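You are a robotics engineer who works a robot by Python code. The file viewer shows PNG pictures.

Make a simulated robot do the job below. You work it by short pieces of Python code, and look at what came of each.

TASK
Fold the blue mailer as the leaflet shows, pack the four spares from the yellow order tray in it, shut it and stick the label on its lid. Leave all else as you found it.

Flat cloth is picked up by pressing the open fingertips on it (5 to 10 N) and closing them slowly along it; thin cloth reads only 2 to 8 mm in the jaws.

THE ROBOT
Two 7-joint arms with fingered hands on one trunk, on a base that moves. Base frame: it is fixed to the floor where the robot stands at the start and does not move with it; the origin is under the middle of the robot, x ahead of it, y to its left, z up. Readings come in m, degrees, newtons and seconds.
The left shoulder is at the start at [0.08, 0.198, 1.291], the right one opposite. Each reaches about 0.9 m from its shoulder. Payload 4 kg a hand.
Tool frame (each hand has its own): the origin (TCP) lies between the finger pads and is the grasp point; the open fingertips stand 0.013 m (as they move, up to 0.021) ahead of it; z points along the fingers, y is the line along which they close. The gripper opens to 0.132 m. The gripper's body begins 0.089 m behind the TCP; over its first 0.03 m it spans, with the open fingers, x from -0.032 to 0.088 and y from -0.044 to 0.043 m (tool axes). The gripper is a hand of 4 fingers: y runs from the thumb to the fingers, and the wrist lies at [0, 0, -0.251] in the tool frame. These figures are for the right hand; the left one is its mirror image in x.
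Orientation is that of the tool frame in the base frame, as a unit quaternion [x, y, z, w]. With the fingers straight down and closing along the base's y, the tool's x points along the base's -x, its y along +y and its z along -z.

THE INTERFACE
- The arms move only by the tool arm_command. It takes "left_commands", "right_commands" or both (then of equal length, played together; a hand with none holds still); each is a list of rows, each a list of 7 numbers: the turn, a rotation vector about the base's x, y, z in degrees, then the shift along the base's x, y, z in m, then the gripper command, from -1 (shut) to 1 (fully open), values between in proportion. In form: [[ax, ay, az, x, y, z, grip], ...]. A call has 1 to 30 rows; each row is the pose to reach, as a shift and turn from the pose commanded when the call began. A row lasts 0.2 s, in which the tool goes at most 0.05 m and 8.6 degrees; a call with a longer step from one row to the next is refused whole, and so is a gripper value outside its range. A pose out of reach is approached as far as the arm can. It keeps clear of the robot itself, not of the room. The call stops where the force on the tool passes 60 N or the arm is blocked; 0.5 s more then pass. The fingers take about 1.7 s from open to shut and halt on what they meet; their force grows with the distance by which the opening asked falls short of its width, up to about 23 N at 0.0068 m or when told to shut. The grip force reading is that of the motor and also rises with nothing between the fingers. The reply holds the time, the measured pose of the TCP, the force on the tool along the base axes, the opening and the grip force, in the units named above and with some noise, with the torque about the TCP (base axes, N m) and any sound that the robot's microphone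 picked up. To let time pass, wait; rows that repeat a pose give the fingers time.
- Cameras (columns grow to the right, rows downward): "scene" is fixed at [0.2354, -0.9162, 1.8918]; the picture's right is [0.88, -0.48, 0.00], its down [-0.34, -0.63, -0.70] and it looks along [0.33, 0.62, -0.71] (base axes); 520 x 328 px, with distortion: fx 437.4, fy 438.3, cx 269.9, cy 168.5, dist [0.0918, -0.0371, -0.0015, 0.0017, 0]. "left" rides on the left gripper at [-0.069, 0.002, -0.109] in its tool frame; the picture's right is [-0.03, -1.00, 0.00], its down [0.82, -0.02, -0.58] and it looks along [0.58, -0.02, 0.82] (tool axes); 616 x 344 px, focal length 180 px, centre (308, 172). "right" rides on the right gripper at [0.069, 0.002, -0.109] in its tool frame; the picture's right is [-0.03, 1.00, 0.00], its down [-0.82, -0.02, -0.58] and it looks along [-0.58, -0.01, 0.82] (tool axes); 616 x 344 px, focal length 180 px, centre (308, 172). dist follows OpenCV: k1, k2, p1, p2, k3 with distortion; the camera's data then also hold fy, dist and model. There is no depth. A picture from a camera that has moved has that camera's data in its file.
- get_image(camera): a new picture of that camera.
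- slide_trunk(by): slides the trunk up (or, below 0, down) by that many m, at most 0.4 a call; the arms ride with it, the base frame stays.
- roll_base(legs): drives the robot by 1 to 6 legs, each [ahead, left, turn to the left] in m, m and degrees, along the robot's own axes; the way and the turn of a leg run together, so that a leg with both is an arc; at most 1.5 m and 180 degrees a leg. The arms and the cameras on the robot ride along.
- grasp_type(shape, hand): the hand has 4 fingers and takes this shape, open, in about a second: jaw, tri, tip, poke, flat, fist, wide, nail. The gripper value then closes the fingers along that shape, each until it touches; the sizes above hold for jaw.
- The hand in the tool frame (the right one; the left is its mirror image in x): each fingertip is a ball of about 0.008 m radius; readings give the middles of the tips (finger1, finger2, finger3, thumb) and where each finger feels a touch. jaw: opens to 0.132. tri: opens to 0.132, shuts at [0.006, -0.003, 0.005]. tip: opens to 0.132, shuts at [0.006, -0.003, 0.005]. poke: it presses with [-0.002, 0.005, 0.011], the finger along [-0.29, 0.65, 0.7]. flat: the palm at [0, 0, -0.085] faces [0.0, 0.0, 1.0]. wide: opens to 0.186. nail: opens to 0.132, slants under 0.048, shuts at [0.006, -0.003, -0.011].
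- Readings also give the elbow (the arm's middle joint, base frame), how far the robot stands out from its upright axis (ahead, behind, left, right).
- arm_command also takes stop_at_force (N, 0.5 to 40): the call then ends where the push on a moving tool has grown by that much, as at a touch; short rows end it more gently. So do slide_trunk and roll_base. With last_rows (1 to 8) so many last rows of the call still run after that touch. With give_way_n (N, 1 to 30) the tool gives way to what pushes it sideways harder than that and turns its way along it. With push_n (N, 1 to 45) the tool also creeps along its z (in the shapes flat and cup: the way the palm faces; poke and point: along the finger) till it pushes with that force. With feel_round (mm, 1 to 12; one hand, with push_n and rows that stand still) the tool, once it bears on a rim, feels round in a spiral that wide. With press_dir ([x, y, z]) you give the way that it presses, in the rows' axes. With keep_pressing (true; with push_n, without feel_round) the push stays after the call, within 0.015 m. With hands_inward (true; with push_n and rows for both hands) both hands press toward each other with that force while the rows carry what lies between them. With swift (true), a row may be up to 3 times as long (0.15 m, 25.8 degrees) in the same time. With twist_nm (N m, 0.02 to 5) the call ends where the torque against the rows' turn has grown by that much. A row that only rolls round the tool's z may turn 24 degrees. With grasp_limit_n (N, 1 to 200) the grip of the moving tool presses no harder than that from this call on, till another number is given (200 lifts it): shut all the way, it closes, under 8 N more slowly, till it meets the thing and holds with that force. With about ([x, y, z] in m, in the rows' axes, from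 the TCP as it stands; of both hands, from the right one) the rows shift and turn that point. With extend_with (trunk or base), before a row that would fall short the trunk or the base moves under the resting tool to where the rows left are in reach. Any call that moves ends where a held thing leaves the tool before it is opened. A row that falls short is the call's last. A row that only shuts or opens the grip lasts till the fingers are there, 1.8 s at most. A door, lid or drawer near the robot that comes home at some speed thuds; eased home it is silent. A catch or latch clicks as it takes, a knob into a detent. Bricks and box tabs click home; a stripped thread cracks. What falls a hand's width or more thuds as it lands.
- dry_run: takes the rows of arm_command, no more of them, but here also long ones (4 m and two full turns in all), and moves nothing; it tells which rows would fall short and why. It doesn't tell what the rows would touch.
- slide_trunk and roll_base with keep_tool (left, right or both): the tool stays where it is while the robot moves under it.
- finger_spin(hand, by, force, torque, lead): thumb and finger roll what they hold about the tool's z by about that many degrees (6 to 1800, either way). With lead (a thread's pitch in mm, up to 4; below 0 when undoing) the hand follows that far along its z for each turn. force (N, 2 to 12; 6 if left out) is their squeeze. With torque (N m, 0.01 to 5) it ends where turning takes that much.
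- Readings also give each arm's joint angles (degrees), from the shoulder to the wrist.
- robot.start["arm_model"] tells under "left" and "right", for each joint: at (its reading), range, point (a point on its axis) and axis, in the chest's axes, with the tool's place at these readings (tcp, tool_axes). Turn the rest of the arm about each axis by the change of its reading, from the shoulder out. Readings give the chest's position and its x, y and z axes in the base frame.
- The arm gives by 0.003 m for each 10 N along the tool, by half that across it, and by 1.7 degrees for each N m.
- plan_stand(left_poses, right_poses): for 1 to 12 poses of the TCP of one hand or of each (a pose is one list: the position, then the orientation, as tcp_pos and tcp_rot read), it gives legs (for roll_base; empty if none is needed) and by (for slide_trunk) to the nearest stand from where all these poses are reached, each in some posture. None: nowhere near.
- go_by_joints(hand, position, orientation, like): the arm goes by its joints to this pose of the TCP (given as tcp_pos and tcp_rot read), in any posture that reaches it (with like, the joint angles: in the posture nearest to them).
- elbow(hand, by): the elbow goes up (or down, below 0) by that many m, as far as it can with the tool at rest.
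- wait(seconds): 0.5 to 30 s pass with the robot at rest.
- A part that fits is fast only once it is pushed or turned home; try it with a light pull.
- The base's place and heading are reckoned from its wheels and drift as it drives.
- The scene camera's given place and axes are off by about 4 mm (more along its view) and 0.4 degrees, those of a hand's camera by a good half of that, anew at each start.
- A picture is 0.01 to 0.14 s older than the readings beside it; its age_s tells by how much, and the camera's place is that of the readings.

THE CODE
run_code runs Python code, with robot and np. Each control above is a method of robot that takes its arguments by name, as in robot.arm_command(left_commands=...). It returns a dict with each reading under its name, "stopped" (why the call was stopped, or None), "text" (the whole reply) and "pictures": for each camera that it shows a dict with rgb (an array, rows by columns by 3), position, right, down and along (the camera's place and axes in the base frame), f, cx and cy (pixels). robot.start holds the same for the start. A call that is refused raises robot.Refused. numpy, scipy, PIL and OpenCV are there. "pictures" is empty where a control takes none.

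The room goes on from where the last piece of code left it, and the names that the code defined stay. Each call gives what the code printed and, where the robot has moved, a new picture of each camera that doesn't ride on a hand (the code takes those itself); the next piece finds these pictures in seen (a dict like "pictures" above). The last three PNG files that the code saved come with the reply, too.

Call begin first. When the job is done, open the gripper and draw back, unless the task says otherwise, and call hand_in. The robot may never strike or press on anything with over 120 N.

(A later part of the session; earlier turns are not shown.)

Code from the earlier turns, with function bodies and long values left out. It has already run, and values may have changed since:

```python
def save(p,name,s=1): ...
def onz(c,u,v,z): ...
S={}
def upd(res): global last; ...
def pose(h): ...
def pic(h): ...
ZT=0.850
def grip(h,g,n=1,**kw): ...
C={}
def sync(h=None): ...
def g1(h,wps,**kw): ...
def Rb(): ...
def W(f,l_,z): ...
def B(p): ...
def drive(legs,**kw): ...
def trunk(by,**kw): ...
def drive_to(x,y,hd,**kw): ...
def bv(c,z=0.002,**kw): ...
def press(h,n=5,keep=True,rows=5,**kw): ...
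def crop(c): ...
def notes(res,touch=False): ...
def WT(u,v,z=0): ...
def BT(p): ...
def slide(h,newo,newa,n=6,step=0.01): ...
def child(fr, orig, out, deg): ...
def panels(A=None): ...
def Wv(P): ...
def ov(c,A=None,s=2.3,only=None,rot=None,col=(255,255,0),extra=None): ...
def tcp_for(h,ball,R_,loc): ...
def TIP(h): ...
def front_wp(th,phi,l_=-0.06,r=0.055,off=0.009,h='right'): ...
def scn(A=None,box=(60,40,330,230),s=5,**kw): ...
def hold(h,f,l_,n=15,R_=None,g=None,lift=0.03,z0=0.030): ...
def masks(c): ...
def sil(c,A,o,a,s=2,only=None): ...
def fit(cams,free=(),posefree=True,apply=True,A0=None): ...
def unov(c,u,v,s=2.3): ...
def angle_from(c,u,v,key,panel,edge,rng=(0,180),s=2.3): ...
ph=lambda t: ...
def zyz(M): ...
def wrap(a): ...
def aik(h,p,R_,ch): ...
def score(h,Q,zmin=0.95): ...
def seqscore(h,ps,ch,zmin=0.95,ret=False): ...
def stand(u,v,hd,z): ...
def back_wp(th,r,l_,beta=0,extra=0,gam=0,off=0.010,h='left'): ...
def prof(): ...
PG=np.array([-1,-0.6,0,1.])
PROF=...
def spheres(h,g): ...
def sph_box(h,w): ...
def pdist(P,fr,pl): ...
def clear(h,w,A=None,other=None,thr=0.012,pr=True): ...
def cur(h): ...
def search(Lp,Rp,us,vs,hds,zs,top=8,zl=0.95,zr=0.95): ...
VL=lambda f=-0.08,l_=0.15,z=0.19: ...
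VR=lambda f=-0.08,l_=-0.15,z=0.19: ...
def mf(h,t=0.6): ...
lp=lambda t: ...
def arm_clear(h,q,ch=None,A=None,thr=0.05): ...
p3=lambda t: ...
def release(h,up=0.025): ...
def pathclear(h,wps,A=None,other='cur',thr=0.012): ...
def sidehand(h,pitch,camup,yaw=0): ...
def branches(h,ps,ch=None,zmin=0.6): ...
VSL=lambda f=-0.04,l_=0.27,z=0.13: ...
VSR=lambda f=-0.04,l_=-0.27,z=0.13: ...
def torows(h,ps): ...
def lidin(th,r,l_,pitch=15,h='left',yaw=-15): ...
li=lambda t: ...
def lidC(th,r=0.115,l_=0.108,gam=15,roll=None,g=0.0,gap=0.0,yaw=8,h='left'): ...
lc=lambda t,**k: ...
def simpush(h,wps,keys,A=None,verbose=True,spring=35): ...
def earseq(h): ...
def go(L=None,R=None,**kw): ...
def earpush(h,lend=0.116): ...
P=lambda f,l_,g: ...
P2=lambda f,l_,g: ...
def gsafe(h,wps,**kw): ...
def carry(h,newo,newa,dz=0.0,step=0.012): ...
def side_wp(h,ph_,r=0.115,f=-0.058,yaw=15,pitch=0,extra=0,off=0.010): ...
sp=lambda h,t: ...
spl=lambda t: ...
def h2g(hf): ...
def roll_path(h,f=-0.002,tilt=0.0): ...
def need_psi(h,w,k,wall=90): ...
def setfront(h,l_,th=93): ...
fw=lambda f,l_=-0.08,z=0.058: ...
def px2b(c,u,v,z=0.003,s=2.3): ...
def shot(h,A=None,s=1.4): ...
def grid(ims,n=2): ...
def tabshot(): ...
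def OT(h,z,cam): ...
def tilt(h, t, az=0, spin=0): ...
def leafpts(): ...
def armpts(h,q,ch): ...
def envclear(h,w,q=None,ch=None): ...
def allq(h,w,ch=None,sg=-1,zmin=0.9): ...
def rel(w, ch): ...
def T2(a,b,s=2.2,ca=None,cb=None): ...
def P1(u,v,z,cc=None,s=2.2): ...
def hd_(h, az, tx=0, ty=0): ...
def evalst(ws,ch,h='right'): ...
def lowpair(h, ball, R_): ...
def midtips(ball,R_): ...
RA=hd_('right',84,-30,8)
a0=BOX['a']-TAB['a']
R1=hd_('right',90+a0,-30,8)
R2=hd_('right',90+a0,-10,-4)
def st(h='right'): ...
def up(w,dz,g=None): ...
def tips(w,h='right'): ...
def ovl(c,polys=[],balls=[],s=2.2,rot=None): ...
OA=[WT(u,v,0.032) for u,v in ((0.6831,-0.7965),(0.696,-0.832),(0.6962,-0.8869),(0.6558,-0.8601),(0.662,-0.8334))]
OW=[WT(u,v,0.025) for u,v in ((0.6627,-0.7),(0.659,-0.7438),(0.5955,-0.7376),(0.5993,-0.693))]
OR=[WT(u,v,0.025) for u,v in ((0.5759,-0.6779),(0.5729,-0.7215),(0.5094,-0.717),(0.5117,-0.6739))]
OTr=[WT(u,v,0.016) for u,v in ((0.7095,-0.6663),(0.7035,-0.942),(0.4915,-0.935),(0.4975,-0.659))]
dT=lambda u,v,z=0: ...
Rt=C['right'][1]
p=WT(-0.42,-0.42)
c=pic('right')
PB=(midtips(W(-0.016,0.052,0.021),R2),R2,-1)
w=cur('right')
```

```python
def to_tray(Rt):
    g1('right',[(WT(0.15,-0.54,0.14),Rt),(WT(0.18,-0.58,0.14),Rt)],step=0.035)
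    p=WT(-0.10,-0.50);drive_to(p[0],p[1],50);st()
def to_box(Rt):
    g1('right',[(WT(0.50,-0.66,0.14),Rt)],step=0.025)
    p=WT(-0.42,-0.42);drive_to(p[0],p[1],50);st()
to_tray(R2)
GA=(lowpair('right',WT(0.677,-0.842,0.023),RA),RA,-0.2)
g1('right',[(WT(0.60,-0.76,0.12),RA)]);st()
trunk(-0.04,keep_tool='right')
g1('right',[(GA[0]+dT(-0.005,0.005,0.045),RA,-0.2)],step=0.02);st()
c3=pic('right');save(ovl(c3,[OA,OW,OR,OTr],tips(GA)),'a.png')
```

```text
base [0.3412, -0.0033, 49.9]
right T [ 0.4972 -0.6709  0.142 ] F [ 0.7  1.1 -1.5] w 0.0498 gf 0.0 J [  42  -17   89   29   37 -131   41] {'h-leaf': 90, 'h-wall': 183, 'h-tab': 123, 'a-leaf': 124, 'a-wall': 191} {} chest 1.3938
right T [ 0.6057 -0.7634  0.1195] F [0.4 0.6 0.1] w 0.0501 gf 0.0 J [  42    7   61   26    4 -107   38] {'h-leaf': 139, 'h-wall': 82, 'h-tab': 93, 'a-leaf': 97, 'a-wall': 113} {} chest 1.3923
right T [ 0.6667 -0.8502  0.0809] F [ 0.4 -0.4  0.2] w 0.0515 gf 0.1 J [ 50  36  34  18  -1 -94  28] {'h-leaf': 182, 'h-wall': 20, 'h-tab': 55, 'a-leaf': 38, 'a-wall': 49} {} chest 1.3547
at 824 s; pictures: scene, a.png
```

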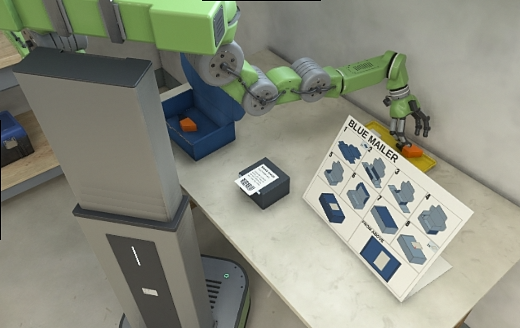

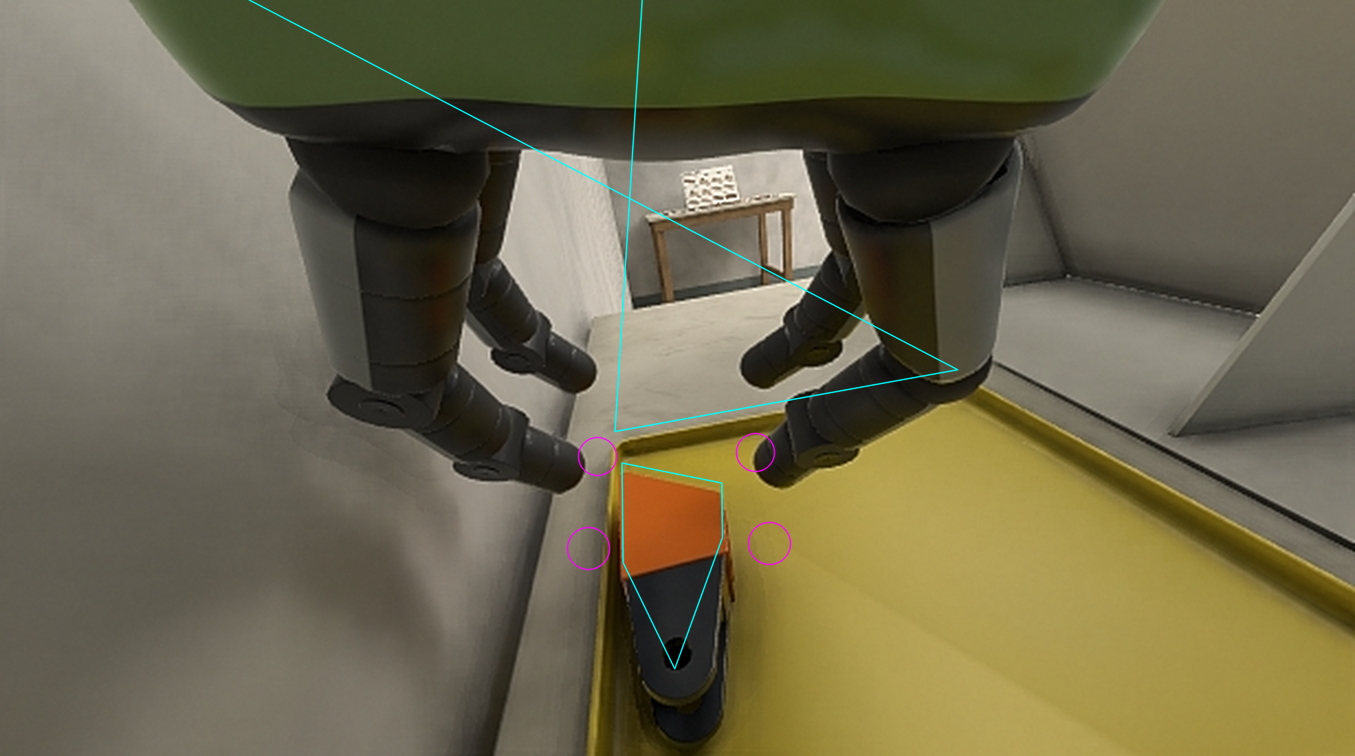

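```python
GA2=(GA[0]+dT(0.0,0.0,-0.002),RA,-0.2)
g1('right',[up(GA2,0.02)]);st()
g1('right',[GA2],step=0.003,stop_at_force=2);st();print(last.get('right_touch'))
c4=pic('right')
grip('right',-0.75,grasp_limit_n=10);st();print(last.get('right_touch'),S['right_fingertips'])
save(grid([ovl(c4,s=1.5),ovl(pic('right'),s=1.5)],1),'a.png')
```

```text
right T [ 0.6733 -0.8524  0.0534] F [-0.7  0.9 -0.3] w 0.0516 gf 0.1 J [ 50  42  25  16  -4 -88  29] {'h-leaf': 185, 'h-wall': 13, 'h-tab': 27, 'a-leaf': 33, 'a-wall': 45} {} chest 1.3553
right T [ 0.6727 -0.8531  0.0341] F [0.6 0.7 0.2] w 0.0516 gf 0.1 J [ 51  44  20  16  -6 -86  29] {'h-leaf': 184, 'h-wall': 14, 'h-tab': 8, 'a-leaf': 30, 'a-wall': 44} {} chest 1.3496
None
right T [ 0.6737 -0.8533  0.0346] F [-0.6  0.3  1.2] w 0.026 gf 5.3 J [ 50  44  20  16  -6 -86  29] {'h-leaf': 185, 'h-wall': 23, 'h-tab': 11, 'a-leaf': 30, 'a-wall': 44} {} chest 1.3496
[[0.0185, 0.0215, 0.0059], None, None, [0.019, -0.0166, 0.0062]] [[0.0182, 0.0265, 0.0051], [-0.0177, 0.0102, 0.0029], [-0.0176, -0.0119, 0.0028], [0.0193, -0.0225, 0.0062]]
at 828 s; pictures: scene, a.png
```

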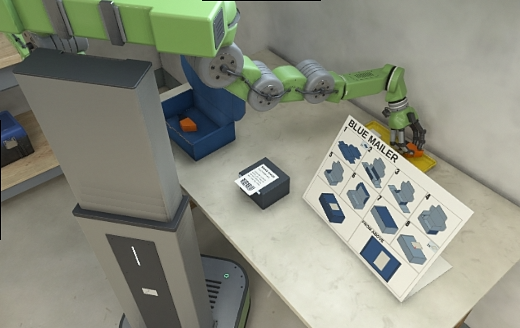

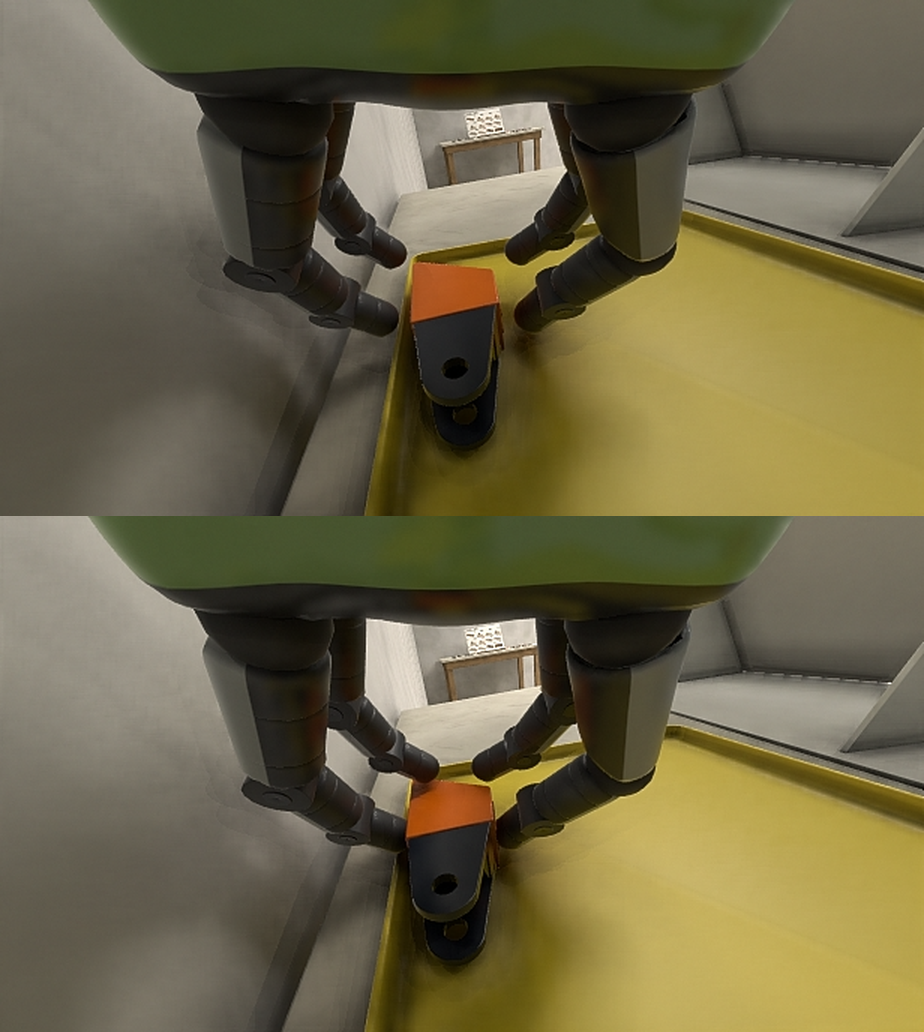

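```python
grip('right',-0.9,grasp_limit_n=20);st()
w=(C['right'][0],C['right'][1],-0.9)
g1('right',[(w[0]+dT(-0.003,0,0.004),RA),(w[0]+dT(-0.012,0,0.02),RA)],step=0.004);upd(robot.wait(seconds=1));st();print(last.get('right_touch'),S['right_fingertips'])
save(ovl(pic('right'),s=1.8),'a.png')
```

```text
right T [ 0.6737 -0.8532  0.0347] F [-0.3  0.5  1. ] w 0.0236 gf 14.0 J [ 50  44  20  16  -6 -86  29] {'h-leaf': 185, 'h-wall': 27, 'h-tab': 12, 'a-leaf': 30, 'a-wall': 44} {} chest 1.3496
right T [ 0.6612 -0.8538  0.0528] F [-0.2  0.5  0.3] w 0.0236 gf 13.7 J [ 51  35  31  21  -2 -92  28] {'h-leaf': 173, 'h-wall': 39, 'h-tab': 30, 'a-leaf': 26, 'a-wall': 56} {} chest 1.3476
[[0.0187, 0.0217, 0.0048], None, None, [0.019, -0.017, 0.0063]] [[0.0182, 0.0263, 0.0058], [-0.0186, 0.0046, 0.0002], [-0.0186, -0.0073, 0.0009], [0.0194, -0.0217, 0.0067]]
at 831 s; pictures: scene, a.png
```

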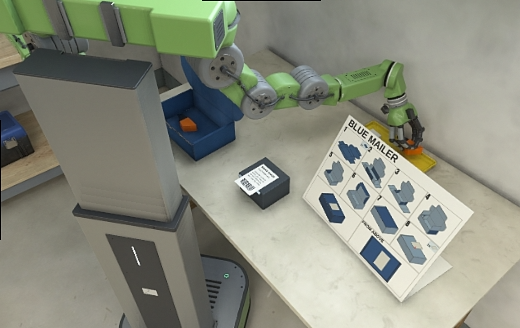

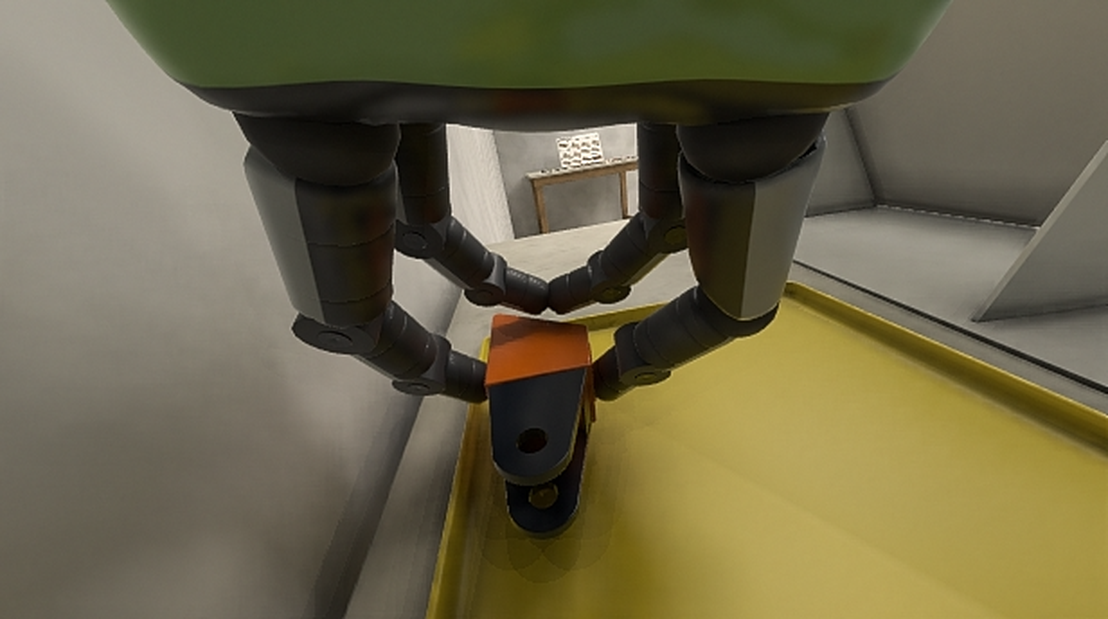

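```python
g1('right',[(WT(0.62,-0.80,0.11),RA)],step=0.015)
trunk(0.04)
g1('right',[(WT(0.50,-0.69,0.14),RA)],step=0.02);st();print(last.get('right_touch'))
p=WT(-0.42,-0.42);drive_to(p[0],p[1],50);st();print(last.get('right_touch'))
PA=(lowpair('right',W(-0.010,-0.056,0.021),R1),R1,-0.9)
print(clear('right',(PA[0],PA[1],-0.22),thr=0.02))
wps=[(WT(0.16,-0.58,0.14),R1),up(PA,0.11)]
print(pathclear('right',wps,thr=0.03))
```

```text
right T [ 0.4981 -0.6904  0.1411] F [ 0.   0.5 -0.2] w 0.0233 gf 19.5 J [  32  -24   80   48   13 -126   52] {'h-leaf': 98, 'h-wall': 203, 'h-tab': 118, 'a-leaf': 142, 'a-wall': 219} {} chest 1.3848
[[0.0173, 0.0222, 0.0049], None, None, [0.0191, -0.0171, 0.0061]]
base [0.0086, 0.0222, 50.0]
right T [ 0.1826 -0.5989  0.1393] F [-0.9  0.3 -0.1] w 0.0236 gf 20.2 J [  32  -24   80   48   13 -126   52] {'h-leaf': 193, 'h-wall': 518, 'h-tab': 116, 'a-leaf': 306, 'a-wall': 537} {} chest 1.3867
[[0.0179, 0.0221, 0.0051], None, None, [0.0182, -0.0167, 0.0058]]
{'floor': (6, 'fing'), 'F': (4, 'fing'), 'table': (8, 'fing')}
{}
at 839 s; pictures: scene
```

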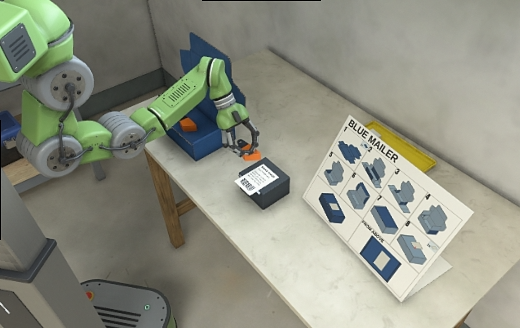

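```python
g1('right',wps,step=0.02);st()
g1('right',[up(PA,0.07)],step=0.02);st()
save(ov(pic('right'),s=1.8,only=['floor','F','sR','Bk']),'a.png')
```

```text
right T [ 0.1714 -0.345   0.1448] F [ 0.3 -0.2 -0.5] w 0.0235 gf 19.8 J [   0   -3   77   23   23 -138   86] {'h-leaf': 416, 'h-wall': 534, 'h-tab': 122, 'a-leaf': 524, 'a-wall': 560} {} chest 1.3861
right T [ 0.1705 -0.3461  0.106 ] F [ 0.6 -0.9  0. ] w 0.0235 gf 20.4 J [   0   -2   71   24   19 -132   83] {'h-leaf': 407, 'h-wall': 535, 'h-tab': 83, 'a-leaf': 514, 'a-wall': 559} {} chest 1.3861
at 844 s; pictures: scene, a.png
```

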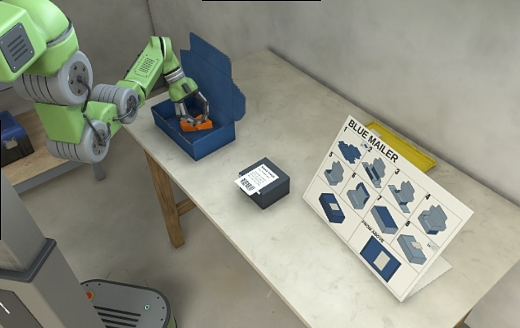

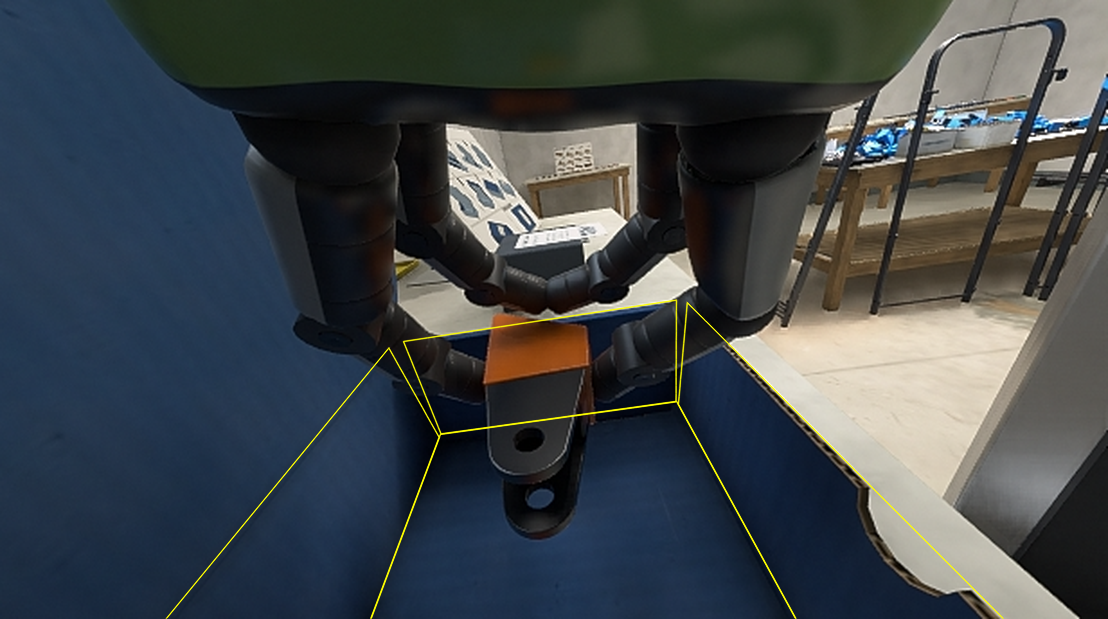

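```python
PA=(lowpair('right',W(-0.009,-0.055,0.021),R1),R1,-0.9)
g1('right',[up(PA,0.012)],step=0.012);st()
gsafe('right',[up(PA,-0.004)],step=0.003,stop_at_force=2);st()
sync('right');grip('right',-0.25,grasp_limit_n=200);st()
w=cur('right');g1('right',[up(w,0.02)],step=0.008);g1('right',[up(w,0.11)],step=0.025);st()
Rv=hd_('right',180+a0,-10,0)
g1('right',[(W(-0.02,0,0.15),hd_('right',120,-10,0),0),(W(-0.01,0,0.15),Rv,0.3)]);st()
save(ov(pic('right'),s=1.8,only=['floor']),'a.png')
```

```text
right T [ 0.1707 -0.3461  0.0453] F [ 0.5 -0.6  0. ] w 0.0235 gf 20.1 J [   0    2   60   23   13 -121   80] {'h-leaf': 396, 'h-wall': 535, 'h-tab': 22, 'a-leaf': 500, 'a-wall': 558} {} chest 1.3861
  >> stopped in row 6 (right hand): the force on the tool changed by as much as was asked; the commanded pose now lies on the row's line, as far along as the tool got
right T [ 0.1728 -0.344   0.0336] F [0.3 0.  0.4] w 0.0236 gf 19.8 J [   0    3   58   23   12 -119   80] {'h-leaf': 396, 'h-wall': 533, 'h-tab': 11, 'a-leaf': 497, 'a-wall': 557} {} chest 1.3861
right T [ 0.1722 -0.3446  0.0344] F [ 0.3 -0.7  0.1] w 0.0494 gf 0.0 J [   0    3   58   23   12 -119   80] {'h-leaf': 392, 'h-wall': 521, 'h-tab': 8, 'a-leaf': 497, 'a-wall': 558} {} chest 1.3861
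right T [ 0.1707 -0.3451  0.1451] F [ 0.3 -0.5  0.4] w 0.0494 gf 0.0 J [   0   -2   78   21   22 -137   85] {'h-leaf': 412, 'h-wall': 522, 'h-tab': 119, 'a-leaf': 525, 'a-wall': 559} {} chest 1.386
right T [ 0.1703 -0.2781  0.1507] F [0.1 0.4 0.2] w 0.0844 gf 0.0 J [   5  -12   75   47   41 -128  -14] {'h-leaf': 441, 'h-wall': 551, 'h-tab': 134, 'a-leaf': 504, 'a-wall': 565} {} chest 1.3813
at 855 s; pictures: scene, a.png
```

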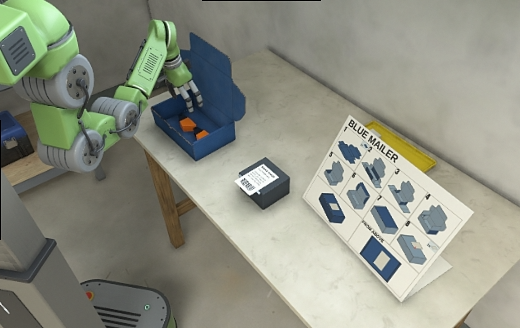

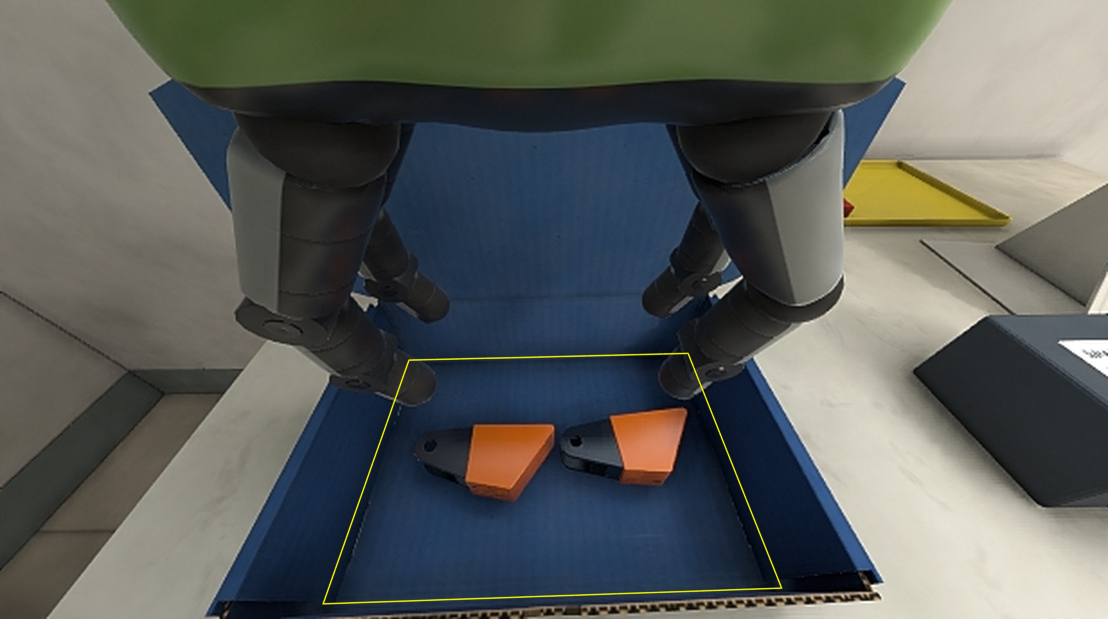

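```python
c=pic('right');Hh,Ww=c['rgb'].shape[:2]
def PBx(u,v,z,c,s=1.8,rot=True):
    u=(u+.5)/s-.5;v=(v+.5)/s-.5
    if rot: u=c['rgb'].shape[1]-1-u;v=c['rgb'].shape[0]-1-v
    return B(onz(c,u,v,ZT+z)).round(4)
for k,(u,v) in {'L nose':(414,445),'L back':(474,425),'L tip':(554,425),'L heel':(514,488),'R nose':(560,440),'R back':(611,416),'R tip':(687,408),'R heel':(673,470)}.items(): print(k,PBx(u,v,0.032,c))
for k,(u,v) in {'floor FL':(337,600),'floor FR':(775,585)}.items(): print(k,PBx(u,v,0.003,c))
to_tray(Rv)
RW=hd_('right',174,-8,0);GW=(midtips(WT(0.629,-0.7186,0.015),RW),RW,-0.12)
g1('right',[up(GW,0.12),up(GW,0.05)]);st()
c3=pic('right');save(ovl(c3,[OW,OR],tips(GW)),'a.png')
```

```text
L nose [-0.0087  0.0906  0.032 ]
L back [0.004  0.0531 0.032 ]
L tip [ 0.0024 -0.002   0.032 ]
L heel [-0.0363  0.0232  0.032 ]
R nose [-0.008  -0.0057  0.032 ]
R back [ 0.0079 -0.0421  0.032 ]
R tip [ 0.0124 -0.0971  0.032 ]
R heel [-0.0287 -0.0752  0.032 ]
floor FL [-0.0824  0.122   0.003 ]
floor FR [-0.0823 -0.1257  0.003 ]
base [0.3391, 0.0093, 50.3]
right T [ 0.5001 -0.659   0.1409] F [-0.2 -0.2  0.5] w 0.0847 gf 0.0 J [  49  -26   77   62   49 -130  -54] {'h-leaf': 70, 'h-wall': 221, 'h-tab': 124, 'a-leaf': 90, 'a-wall': 236} {} chest 1.3822
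right T [ 0.6275 -0.7177  0.07  ] F [0.3 0.3 0.2] w 0.057 gf 0.0 J [  52   16   46   36   35 -107  -63] {'h-leaf': 130, 'h-wall': 92, 'h-tab': 54, 'a-leaf': 47, 'a-wall': 103} {} chest 1.3822
at 863 s; pictures: scene, a.png
```

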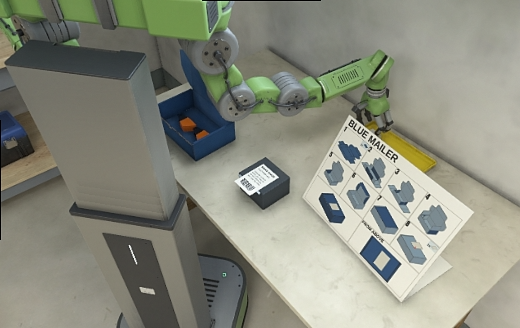

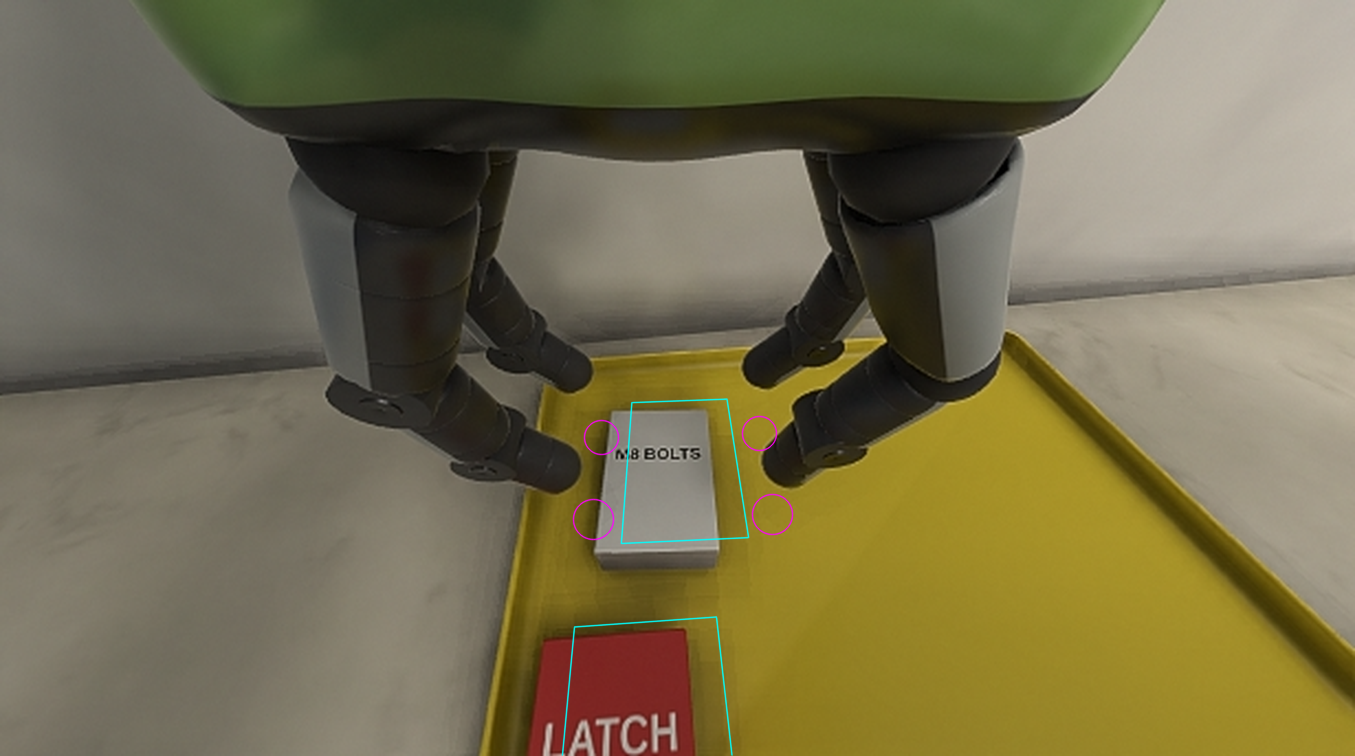

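```python
def PT(u,v,z,c,s=2.2,rot=True): return BT(Wv(PBx(u,v,z,c,s,rot))).round(4)
q=np.array([PT(u,v,0.025,c3) for u,v in ((611,411),(707,410),(719,550),(595,553))]);print(q,q.mean(0))
d=(q[0]+q[1]-q[2]-q[3]);azw=np.degrees(np.arctan2(d[1],d[0]));print(azw)
print('red',[PT(u,v,0.025,c3) for u,v in ((544,639),(686,629))])
RW=hd_('right',180+azw,-8,0);GW=(midtips(WT(q.mean(0)[0]+0.001,q.mean(0)[1],0.015),RW),RW,-0.14)
g1('right',[up(GW,0.025)]);g1('right',[GW],step=0.004,stop_at_force=2);st()
grip('right',-1,grasp_limit_n=12);st();print(last.get('right_touch'))
w=(C['right'][0],C['right'][1],-1)
g1('right',[up(w,0.02)],step=0.006);g1('right',[up(w,0.09)],step=0.02);st();print(last.get('right_touch'))
save(ovl(pic('right'),s=1.8),'a.png')
```

```text
[[ 0.6591 -0.6905  0.025 ]
 [ 0.654  -0.7336  0.025 ]
 [ 0.5928 -0.7265  0.025 ]
 [ 0.5973 -0.684   0.025 ]] [ 0.6258 -0.7087  0.025 ]
-6.30951401574511
red [array([ 0.574, -0.669,  0.025]), array([ 0.571 , -0.7117,  0.025 ])]
  >> stopped in row 7 (right hand): the force on the tool changed by as much as was asked; the commanded pose now lies on the row's line, as far along as the tool got
right T [ 0.624  -0.7077  0.0217] F [ 0.4 -0.3  0.4] w 0.0565 gf 0.1 J [ 51  17  39  34  31 -99 -65] {'h-leaf': 126, 'h-wall': 95, 'h-tab': 6, 'a-leaf': 48, 'a-wall': 105} {} chest 1.3822
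right T [ 0.624  -0.7078  0.022 ] F [-0.3 -0.7  1.3] w 0.039 gf 7.8 J [ 51  17  39  34  31 -99 -65] {'h-leaf': 126, 'h-wall': 97, 'h-tab': 6, 'a-leaf': 48, 'a-wall': 105} {} chest 1.3822
[[0.0205, 0.0265, 0.0097], [-0.0182, 0.0222, 0.0046], [-0.019, -0.0224, 0.0063], [0.0177, -0.0205, 0.0063]]
right T [ 0.6238 -0.7059  0.1121] F [-0.8 -0.1 -0.6] w 0.0401 gf 11.9 J [  51   13   54   36   39 -115  -57] {'h-leaf': 113, 'h-wall': 98, 'h-tab': 96, 'a-leaf': 63, 'a-wall': 106} {} chest 1.3822
[[0.0189, 0.0248, 0.0045], [-0.0179, 0.0228, 0.0057], [-0.0197, -0.0218, 0.0054], [0.0195, -0.0212, 0.0051]]
at 869 s; pictures: scene, a.png
```

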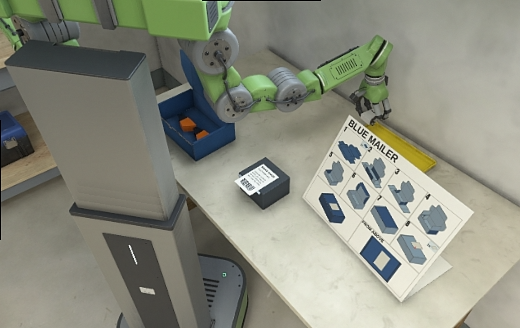

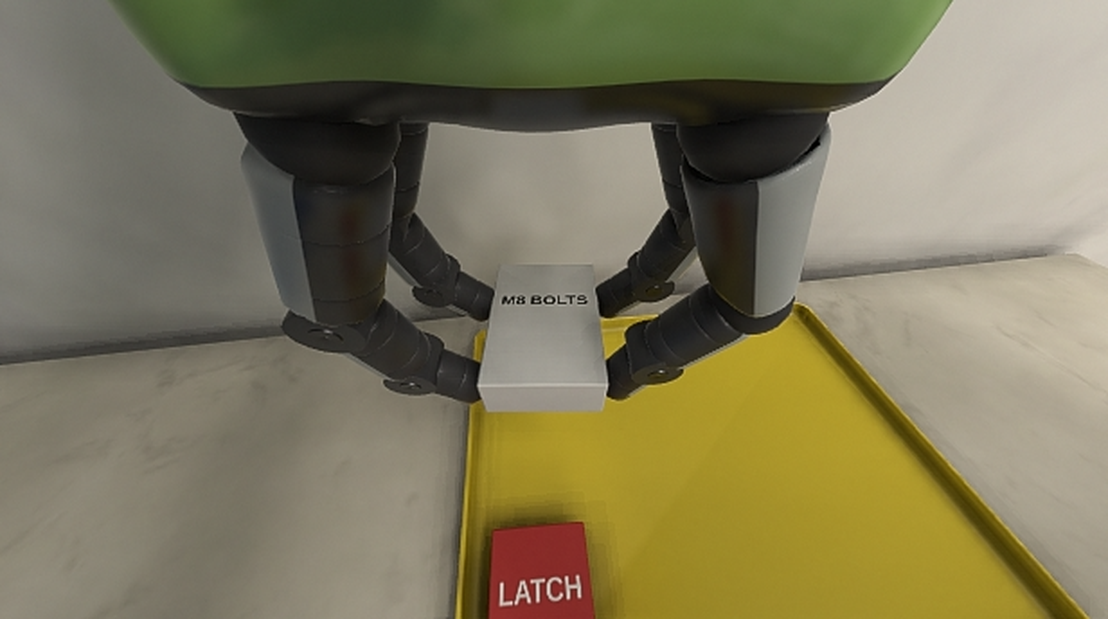

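```python
cw=BT(np.array(last['right_tcp_pos']))
to_box(RW)
R3=hd_('right',180+a0,-8,0)
wps=[(WT(0.17,-0.56,0.14),R3),(W(0.0,0.03,0.135),R3)]
print(pathclear('right',wps,thr=0.03));g1('right',wps,step=0.025);st()
c=pic('right');save(ov(c,s=2.2,only=['floor','Bk','F','pL','pR']),'a.png')
```

```text
base [0.0096, 0.0228, 50.2]
right T [ 0.1827 -0.5832  0.1366] F [ 1.3  0.9 -0.3] w 0.0401 gf 12.7 J [  48  -26   81   57   47 -130  -46] {'h-leaf': 197, 'h-wall': 539, 'h-tab': 121, 'a-leaf': 273, 'a-wall': 548} {} chest 1.3807
{}
right T [ 0.1761 -0.2439  0.1368] F [ 0.5  0.  -0.1] w 0.0401 gf 12.4 J [   3   -4   74   35   38 -122  -14] {'h-leaf': 496, 'h-wall': 547, 'h-tab': 121, 'a-leaf': 513, 'a-wall': 556} {} chest 1.3811
at 878 s; pictures: scene, a.png
```

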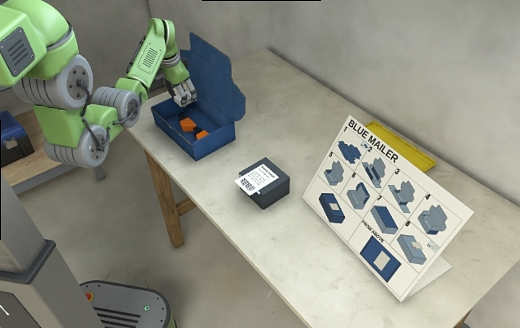

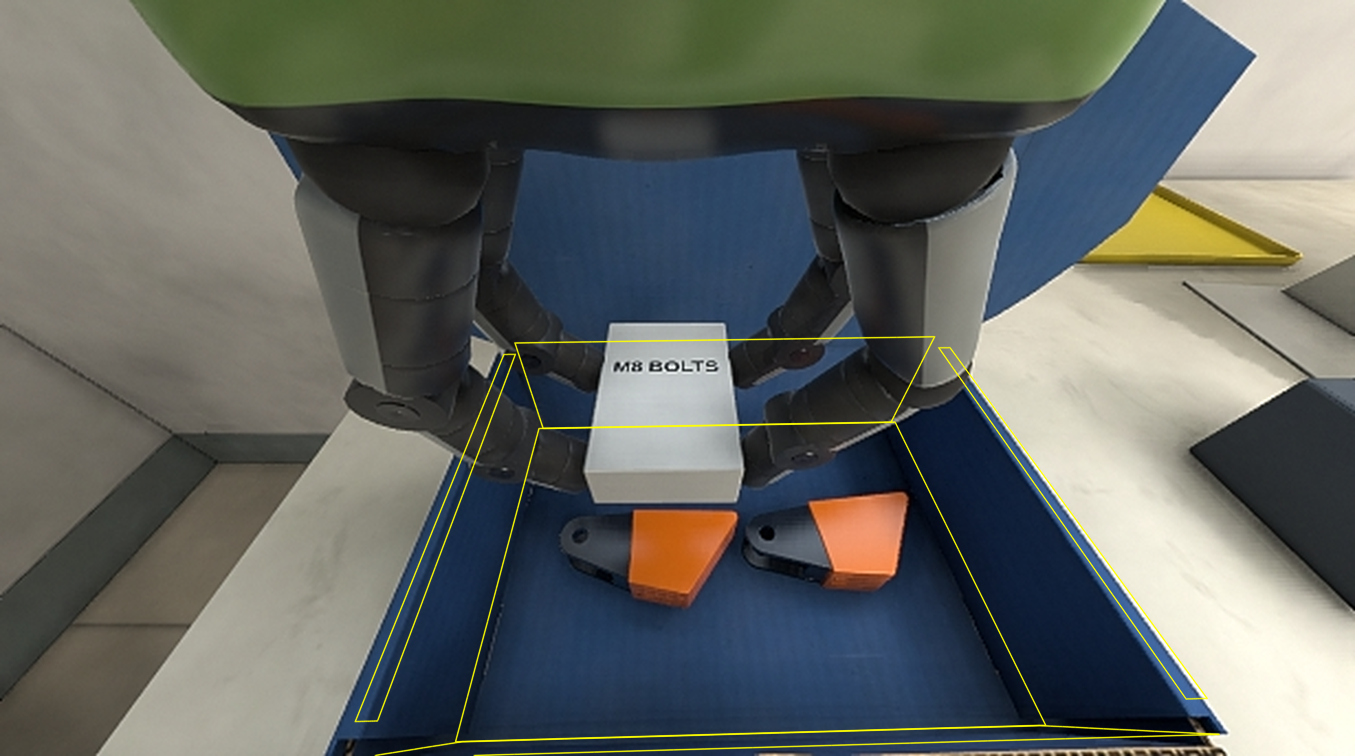

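```python
print('feet',[PBx(u,v,0.032,c,2.2) for u,v in ((634,511),(737,512),(809,501),(908,492))])
zt=B(pose('right')[0])[2]+0.003
q=np.array([PBx(u,v,zt,c,2.2) for u,v in ((610,323),(725,323),(744,470),(584,470))]);off=q.mean(0)-B(pose('right')[0]);print(q,off)
PW=(W(0.044-off[0],0.036-off[1],0.022),R3,-1)
print(clear('right',(PW[0],PW[1],-0.2),thr=0.02))
g1('right',[up(PW,0.07),up(PW,0.04)],step=0.015);st()
save(ov(pic('right'),s=2.2,only=['floor','Bk']),'a.png')
```

```text
feet [array([0.0055, 0.0545, 0.032 ]), array([ 0.0037, -0.0005,  0.032 ]), array([ 0.0091, -0.0405,  0.032 ]), array([ 0.0132, -0.0965,  0.032 ])]
[[ 0.0306  0.0565  0.1398]
 [ 0.0296  0.0127  0.1398]
 [-0.0334  0.0142  0.1398]
 [-0.0324  0.0576  0.1398]] [0.0036 0.0031 0.003 ]
{'floor': (4, 'fing'), 'Bk': (16, 'fing'), 'table': (6, 'fing')}
right T [ 0.2243 -0.2434  0.0624] F [ 0.5 -0.7 -1.5] w 0.0401 gf 12.2 J [   6    9   55   30   29 -106  -25] {'h-leaf': 474, 'h-wall': 499, 'h-tab': 46, 'a-leaf': 483, 'a-wall': 510} {} chest 1.3811
at 880 s; pictures: scene, a.png
```

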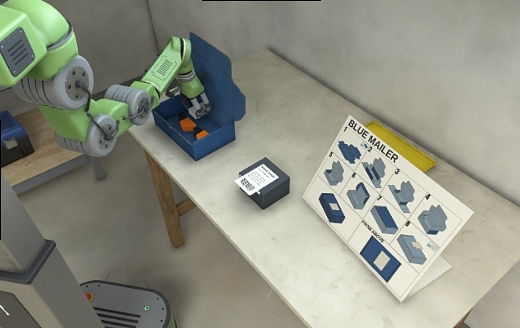

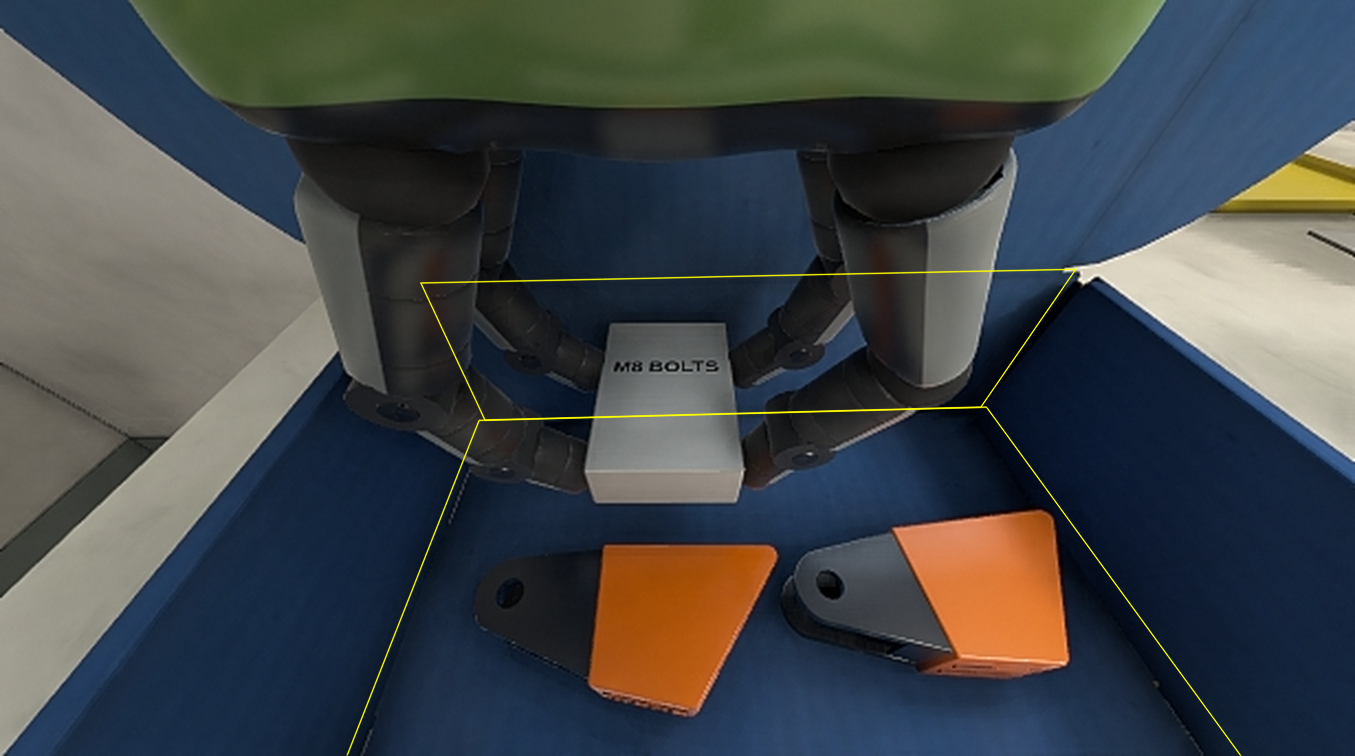

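```python
g1('right',[up(PW,0.012)],step=0.008,stop_at_force=3);st()
gsafe('right',[up(PW,-0.004)],step=0.003,stop_at_force=2);st()
sync('right');grip('right',-0.2,grasp_limit_n=200);st()
w=cur('right');g1('right',[up(w,0.03)],step=0.008);g1('right',[(W(0,0.02,0.14),R3)],step=0.025)
cA=pic('right')
to_tray(R3)
RR=hd_('right',176,-8,0);GR=(midtips(WT(0.541,-0.69,0.015),RR),RR,-0.12)
g1('right',[up(GR,0.12),up(GR,0.05)]);st()
c3=pic('right');save(ovl(cA,s=1.5),'b.png');save(ovl(c3,[],tips(GR)),'a.png')
```

```text
right T [ 0.2224 -0.2449  0.0341] F [ 0.1 -0.2 -1.2] w 0.0401 gf 11.1 J [   6   10   50   30   27 -101  -27] {'h-leaf': 469, 'h-wall': 500, 'h-tab': 18, 'a-leaf': 477, 'a-wall': 510} {} chest 1.3811
  >> stopped in row 6 (right hand): the force on the tool changed by as much as was asked; the commanded pose now lies on the row's line, as far along as the tool got
right T [ 0.2229 -0.2432  0.0207] F [-0.1  0.4  0.2] w 0.0397 gf 12.5 J [  6  12  48  29  26 -98 -28] {'h-leaf': 469, 'h-wall': 500, 'h-tab': 5, 'a-leaf': 475, 'a-wall': 510} {} chest 1.3811
right T [ 0.2231 -0.2435  0.021 ] F [-1.   0.6 -0.7] w 0.0531 gf 0.0 J [  6  12  48  29  26 -98 -28] {'h-leaf': 453, 'h-wall': 499, 'h-tab': 5, 'a-leaf': 475, 'a-wall': 510} {} chest 1.3811
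base [0.3447, 0.0052, 50.2]
right T [ 0.5061 -0.6611  0.1386] F [0.2 0.4 0.1] w 0.053 gf 0.1 J [  48  -26   83   54   49 -130  -53] {'h-leaf': 68, 'h-wall': 216, 'h-tab': 123, 'a-leaf': 89, 'a-wall': 224} {} chest 1.3735
right T [ 0.5378 -0.6884  0.071 ] F [-1.   0.5  0.4] w 0.058 gf 0.0 J [  51  -14   68   48   40 -116  -59] {'h-leaf': 74, 'h-wall': 183, 'h-tab': 55, 'a-leaf': 63, 'a-wall': 191} {} chest 1.3736
at 895 s; pictures: scene, b.png, a.png
```

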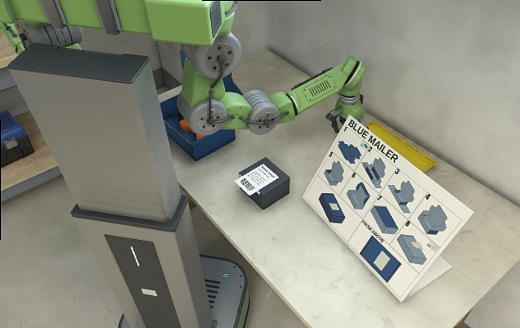

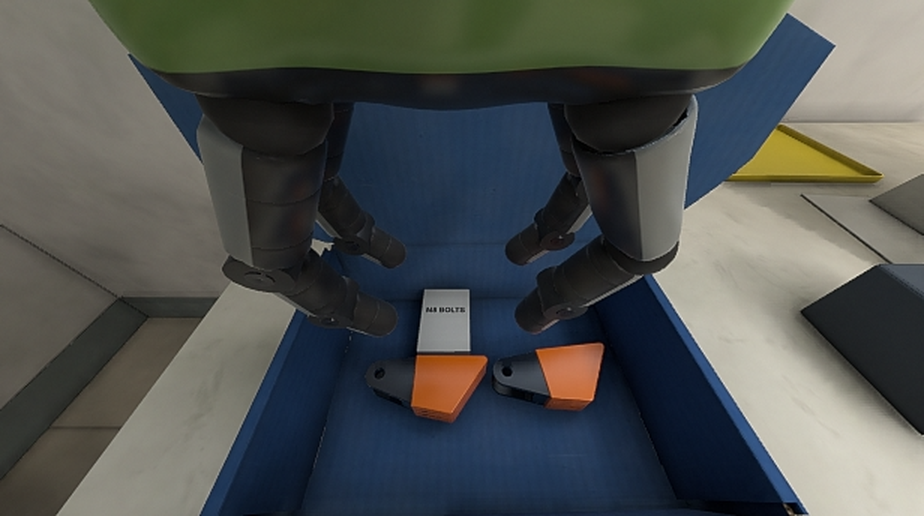

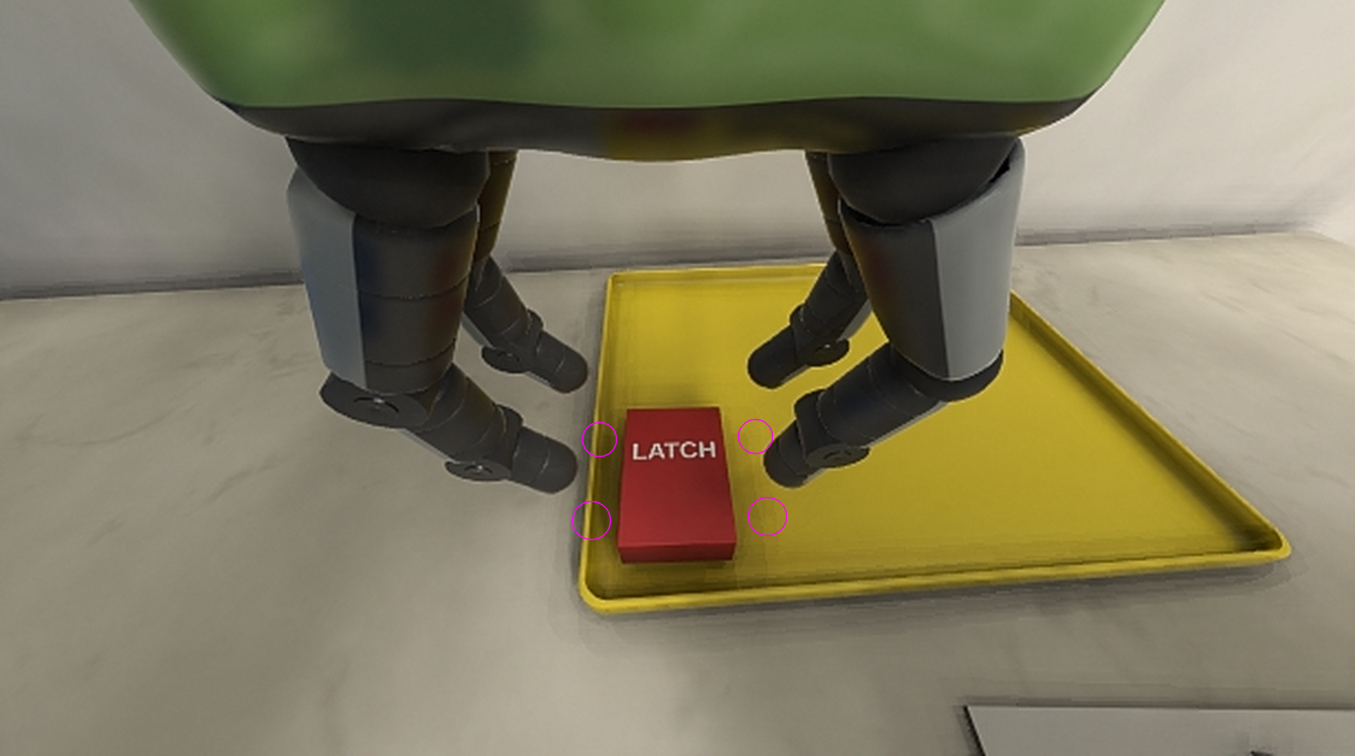

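```python
q=np.array([PT(u,v,0.025,c3) for u,v in ((626,409),(720,407),(736,542),(618,545))]);cr=q.mean(0);print(q,cr)
d=(q[0]+q[1]-q[2]-q[3]);azr=np.degrees(np.arctan2(d[1],d[0]));print(azr,'rim',PT(590,500,0.016,c3),PT(598,420,0.016,c3))
R0=hd_('right',180+azr,0,0);yv=np.array([-np.sin(np.radians(azr)),np.cos(np.radians(azr)),0])
yt=np.interp(0.1,PG,PROF[:,6]);print(yt)
def rp(off,z): 
    p=cr+yv*(off-yt);return (midtips(WT(p[0],p[1],z),R0),R0,0.1)
g1('right',[rp(0.035,0.04)]);st()
g1('right',[rp(0.035,0.021)],step=0.002,stop_at_force=1.5);st();print(last.get('right_touch'))
save(ovl(pic('right')),'a.png')
```

```text
[[ 0.5722 -0.6687  0.025 ]
 [ 0.5693 -0.7123  0.025 ]
 [ 0.5076 -0.7076  0.025 ]
 [ 0.5104 -0.6654  0.025 ]] [ 0.5399 -0.6885  0.025 ]
-3.706289297212337 rim [ 0.5331 -0.6529  0.016 ] [ 0.574  -0.6544  0.016 ]
0.0434
right T [ 0.537  -0.6967  0.0465] F [ 0.2  0.4 -0.3] w 0.0718 gf 0.0 J [  51   -5   63   38   41 -119  -58] {'h-leaf': 82, 'h-wall': 158, 'h-tab': 33, 'a-leaf': 52, 'a-wall': 169} {} chest 1.3727
  >> stopped in row 10 (right hand): the force on the tool changed by as much as was asked; the commanded pose now lies on the row's line, as far along as the tool got
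right T [ 0.5379 -0.6968  0.0263] F [-0.4 -0.6 -0.2] w 0.0719 gf 0.1 J [  51   -4   60   38   38 -115  -60] {'h-leaf': 83, 'h-wall': 157, 'h-tab': 13, 'a-leaf': 48, 'a-wall': 168} {} chest 1.3727
None
at 899 s; pictures: scene, a.png
```

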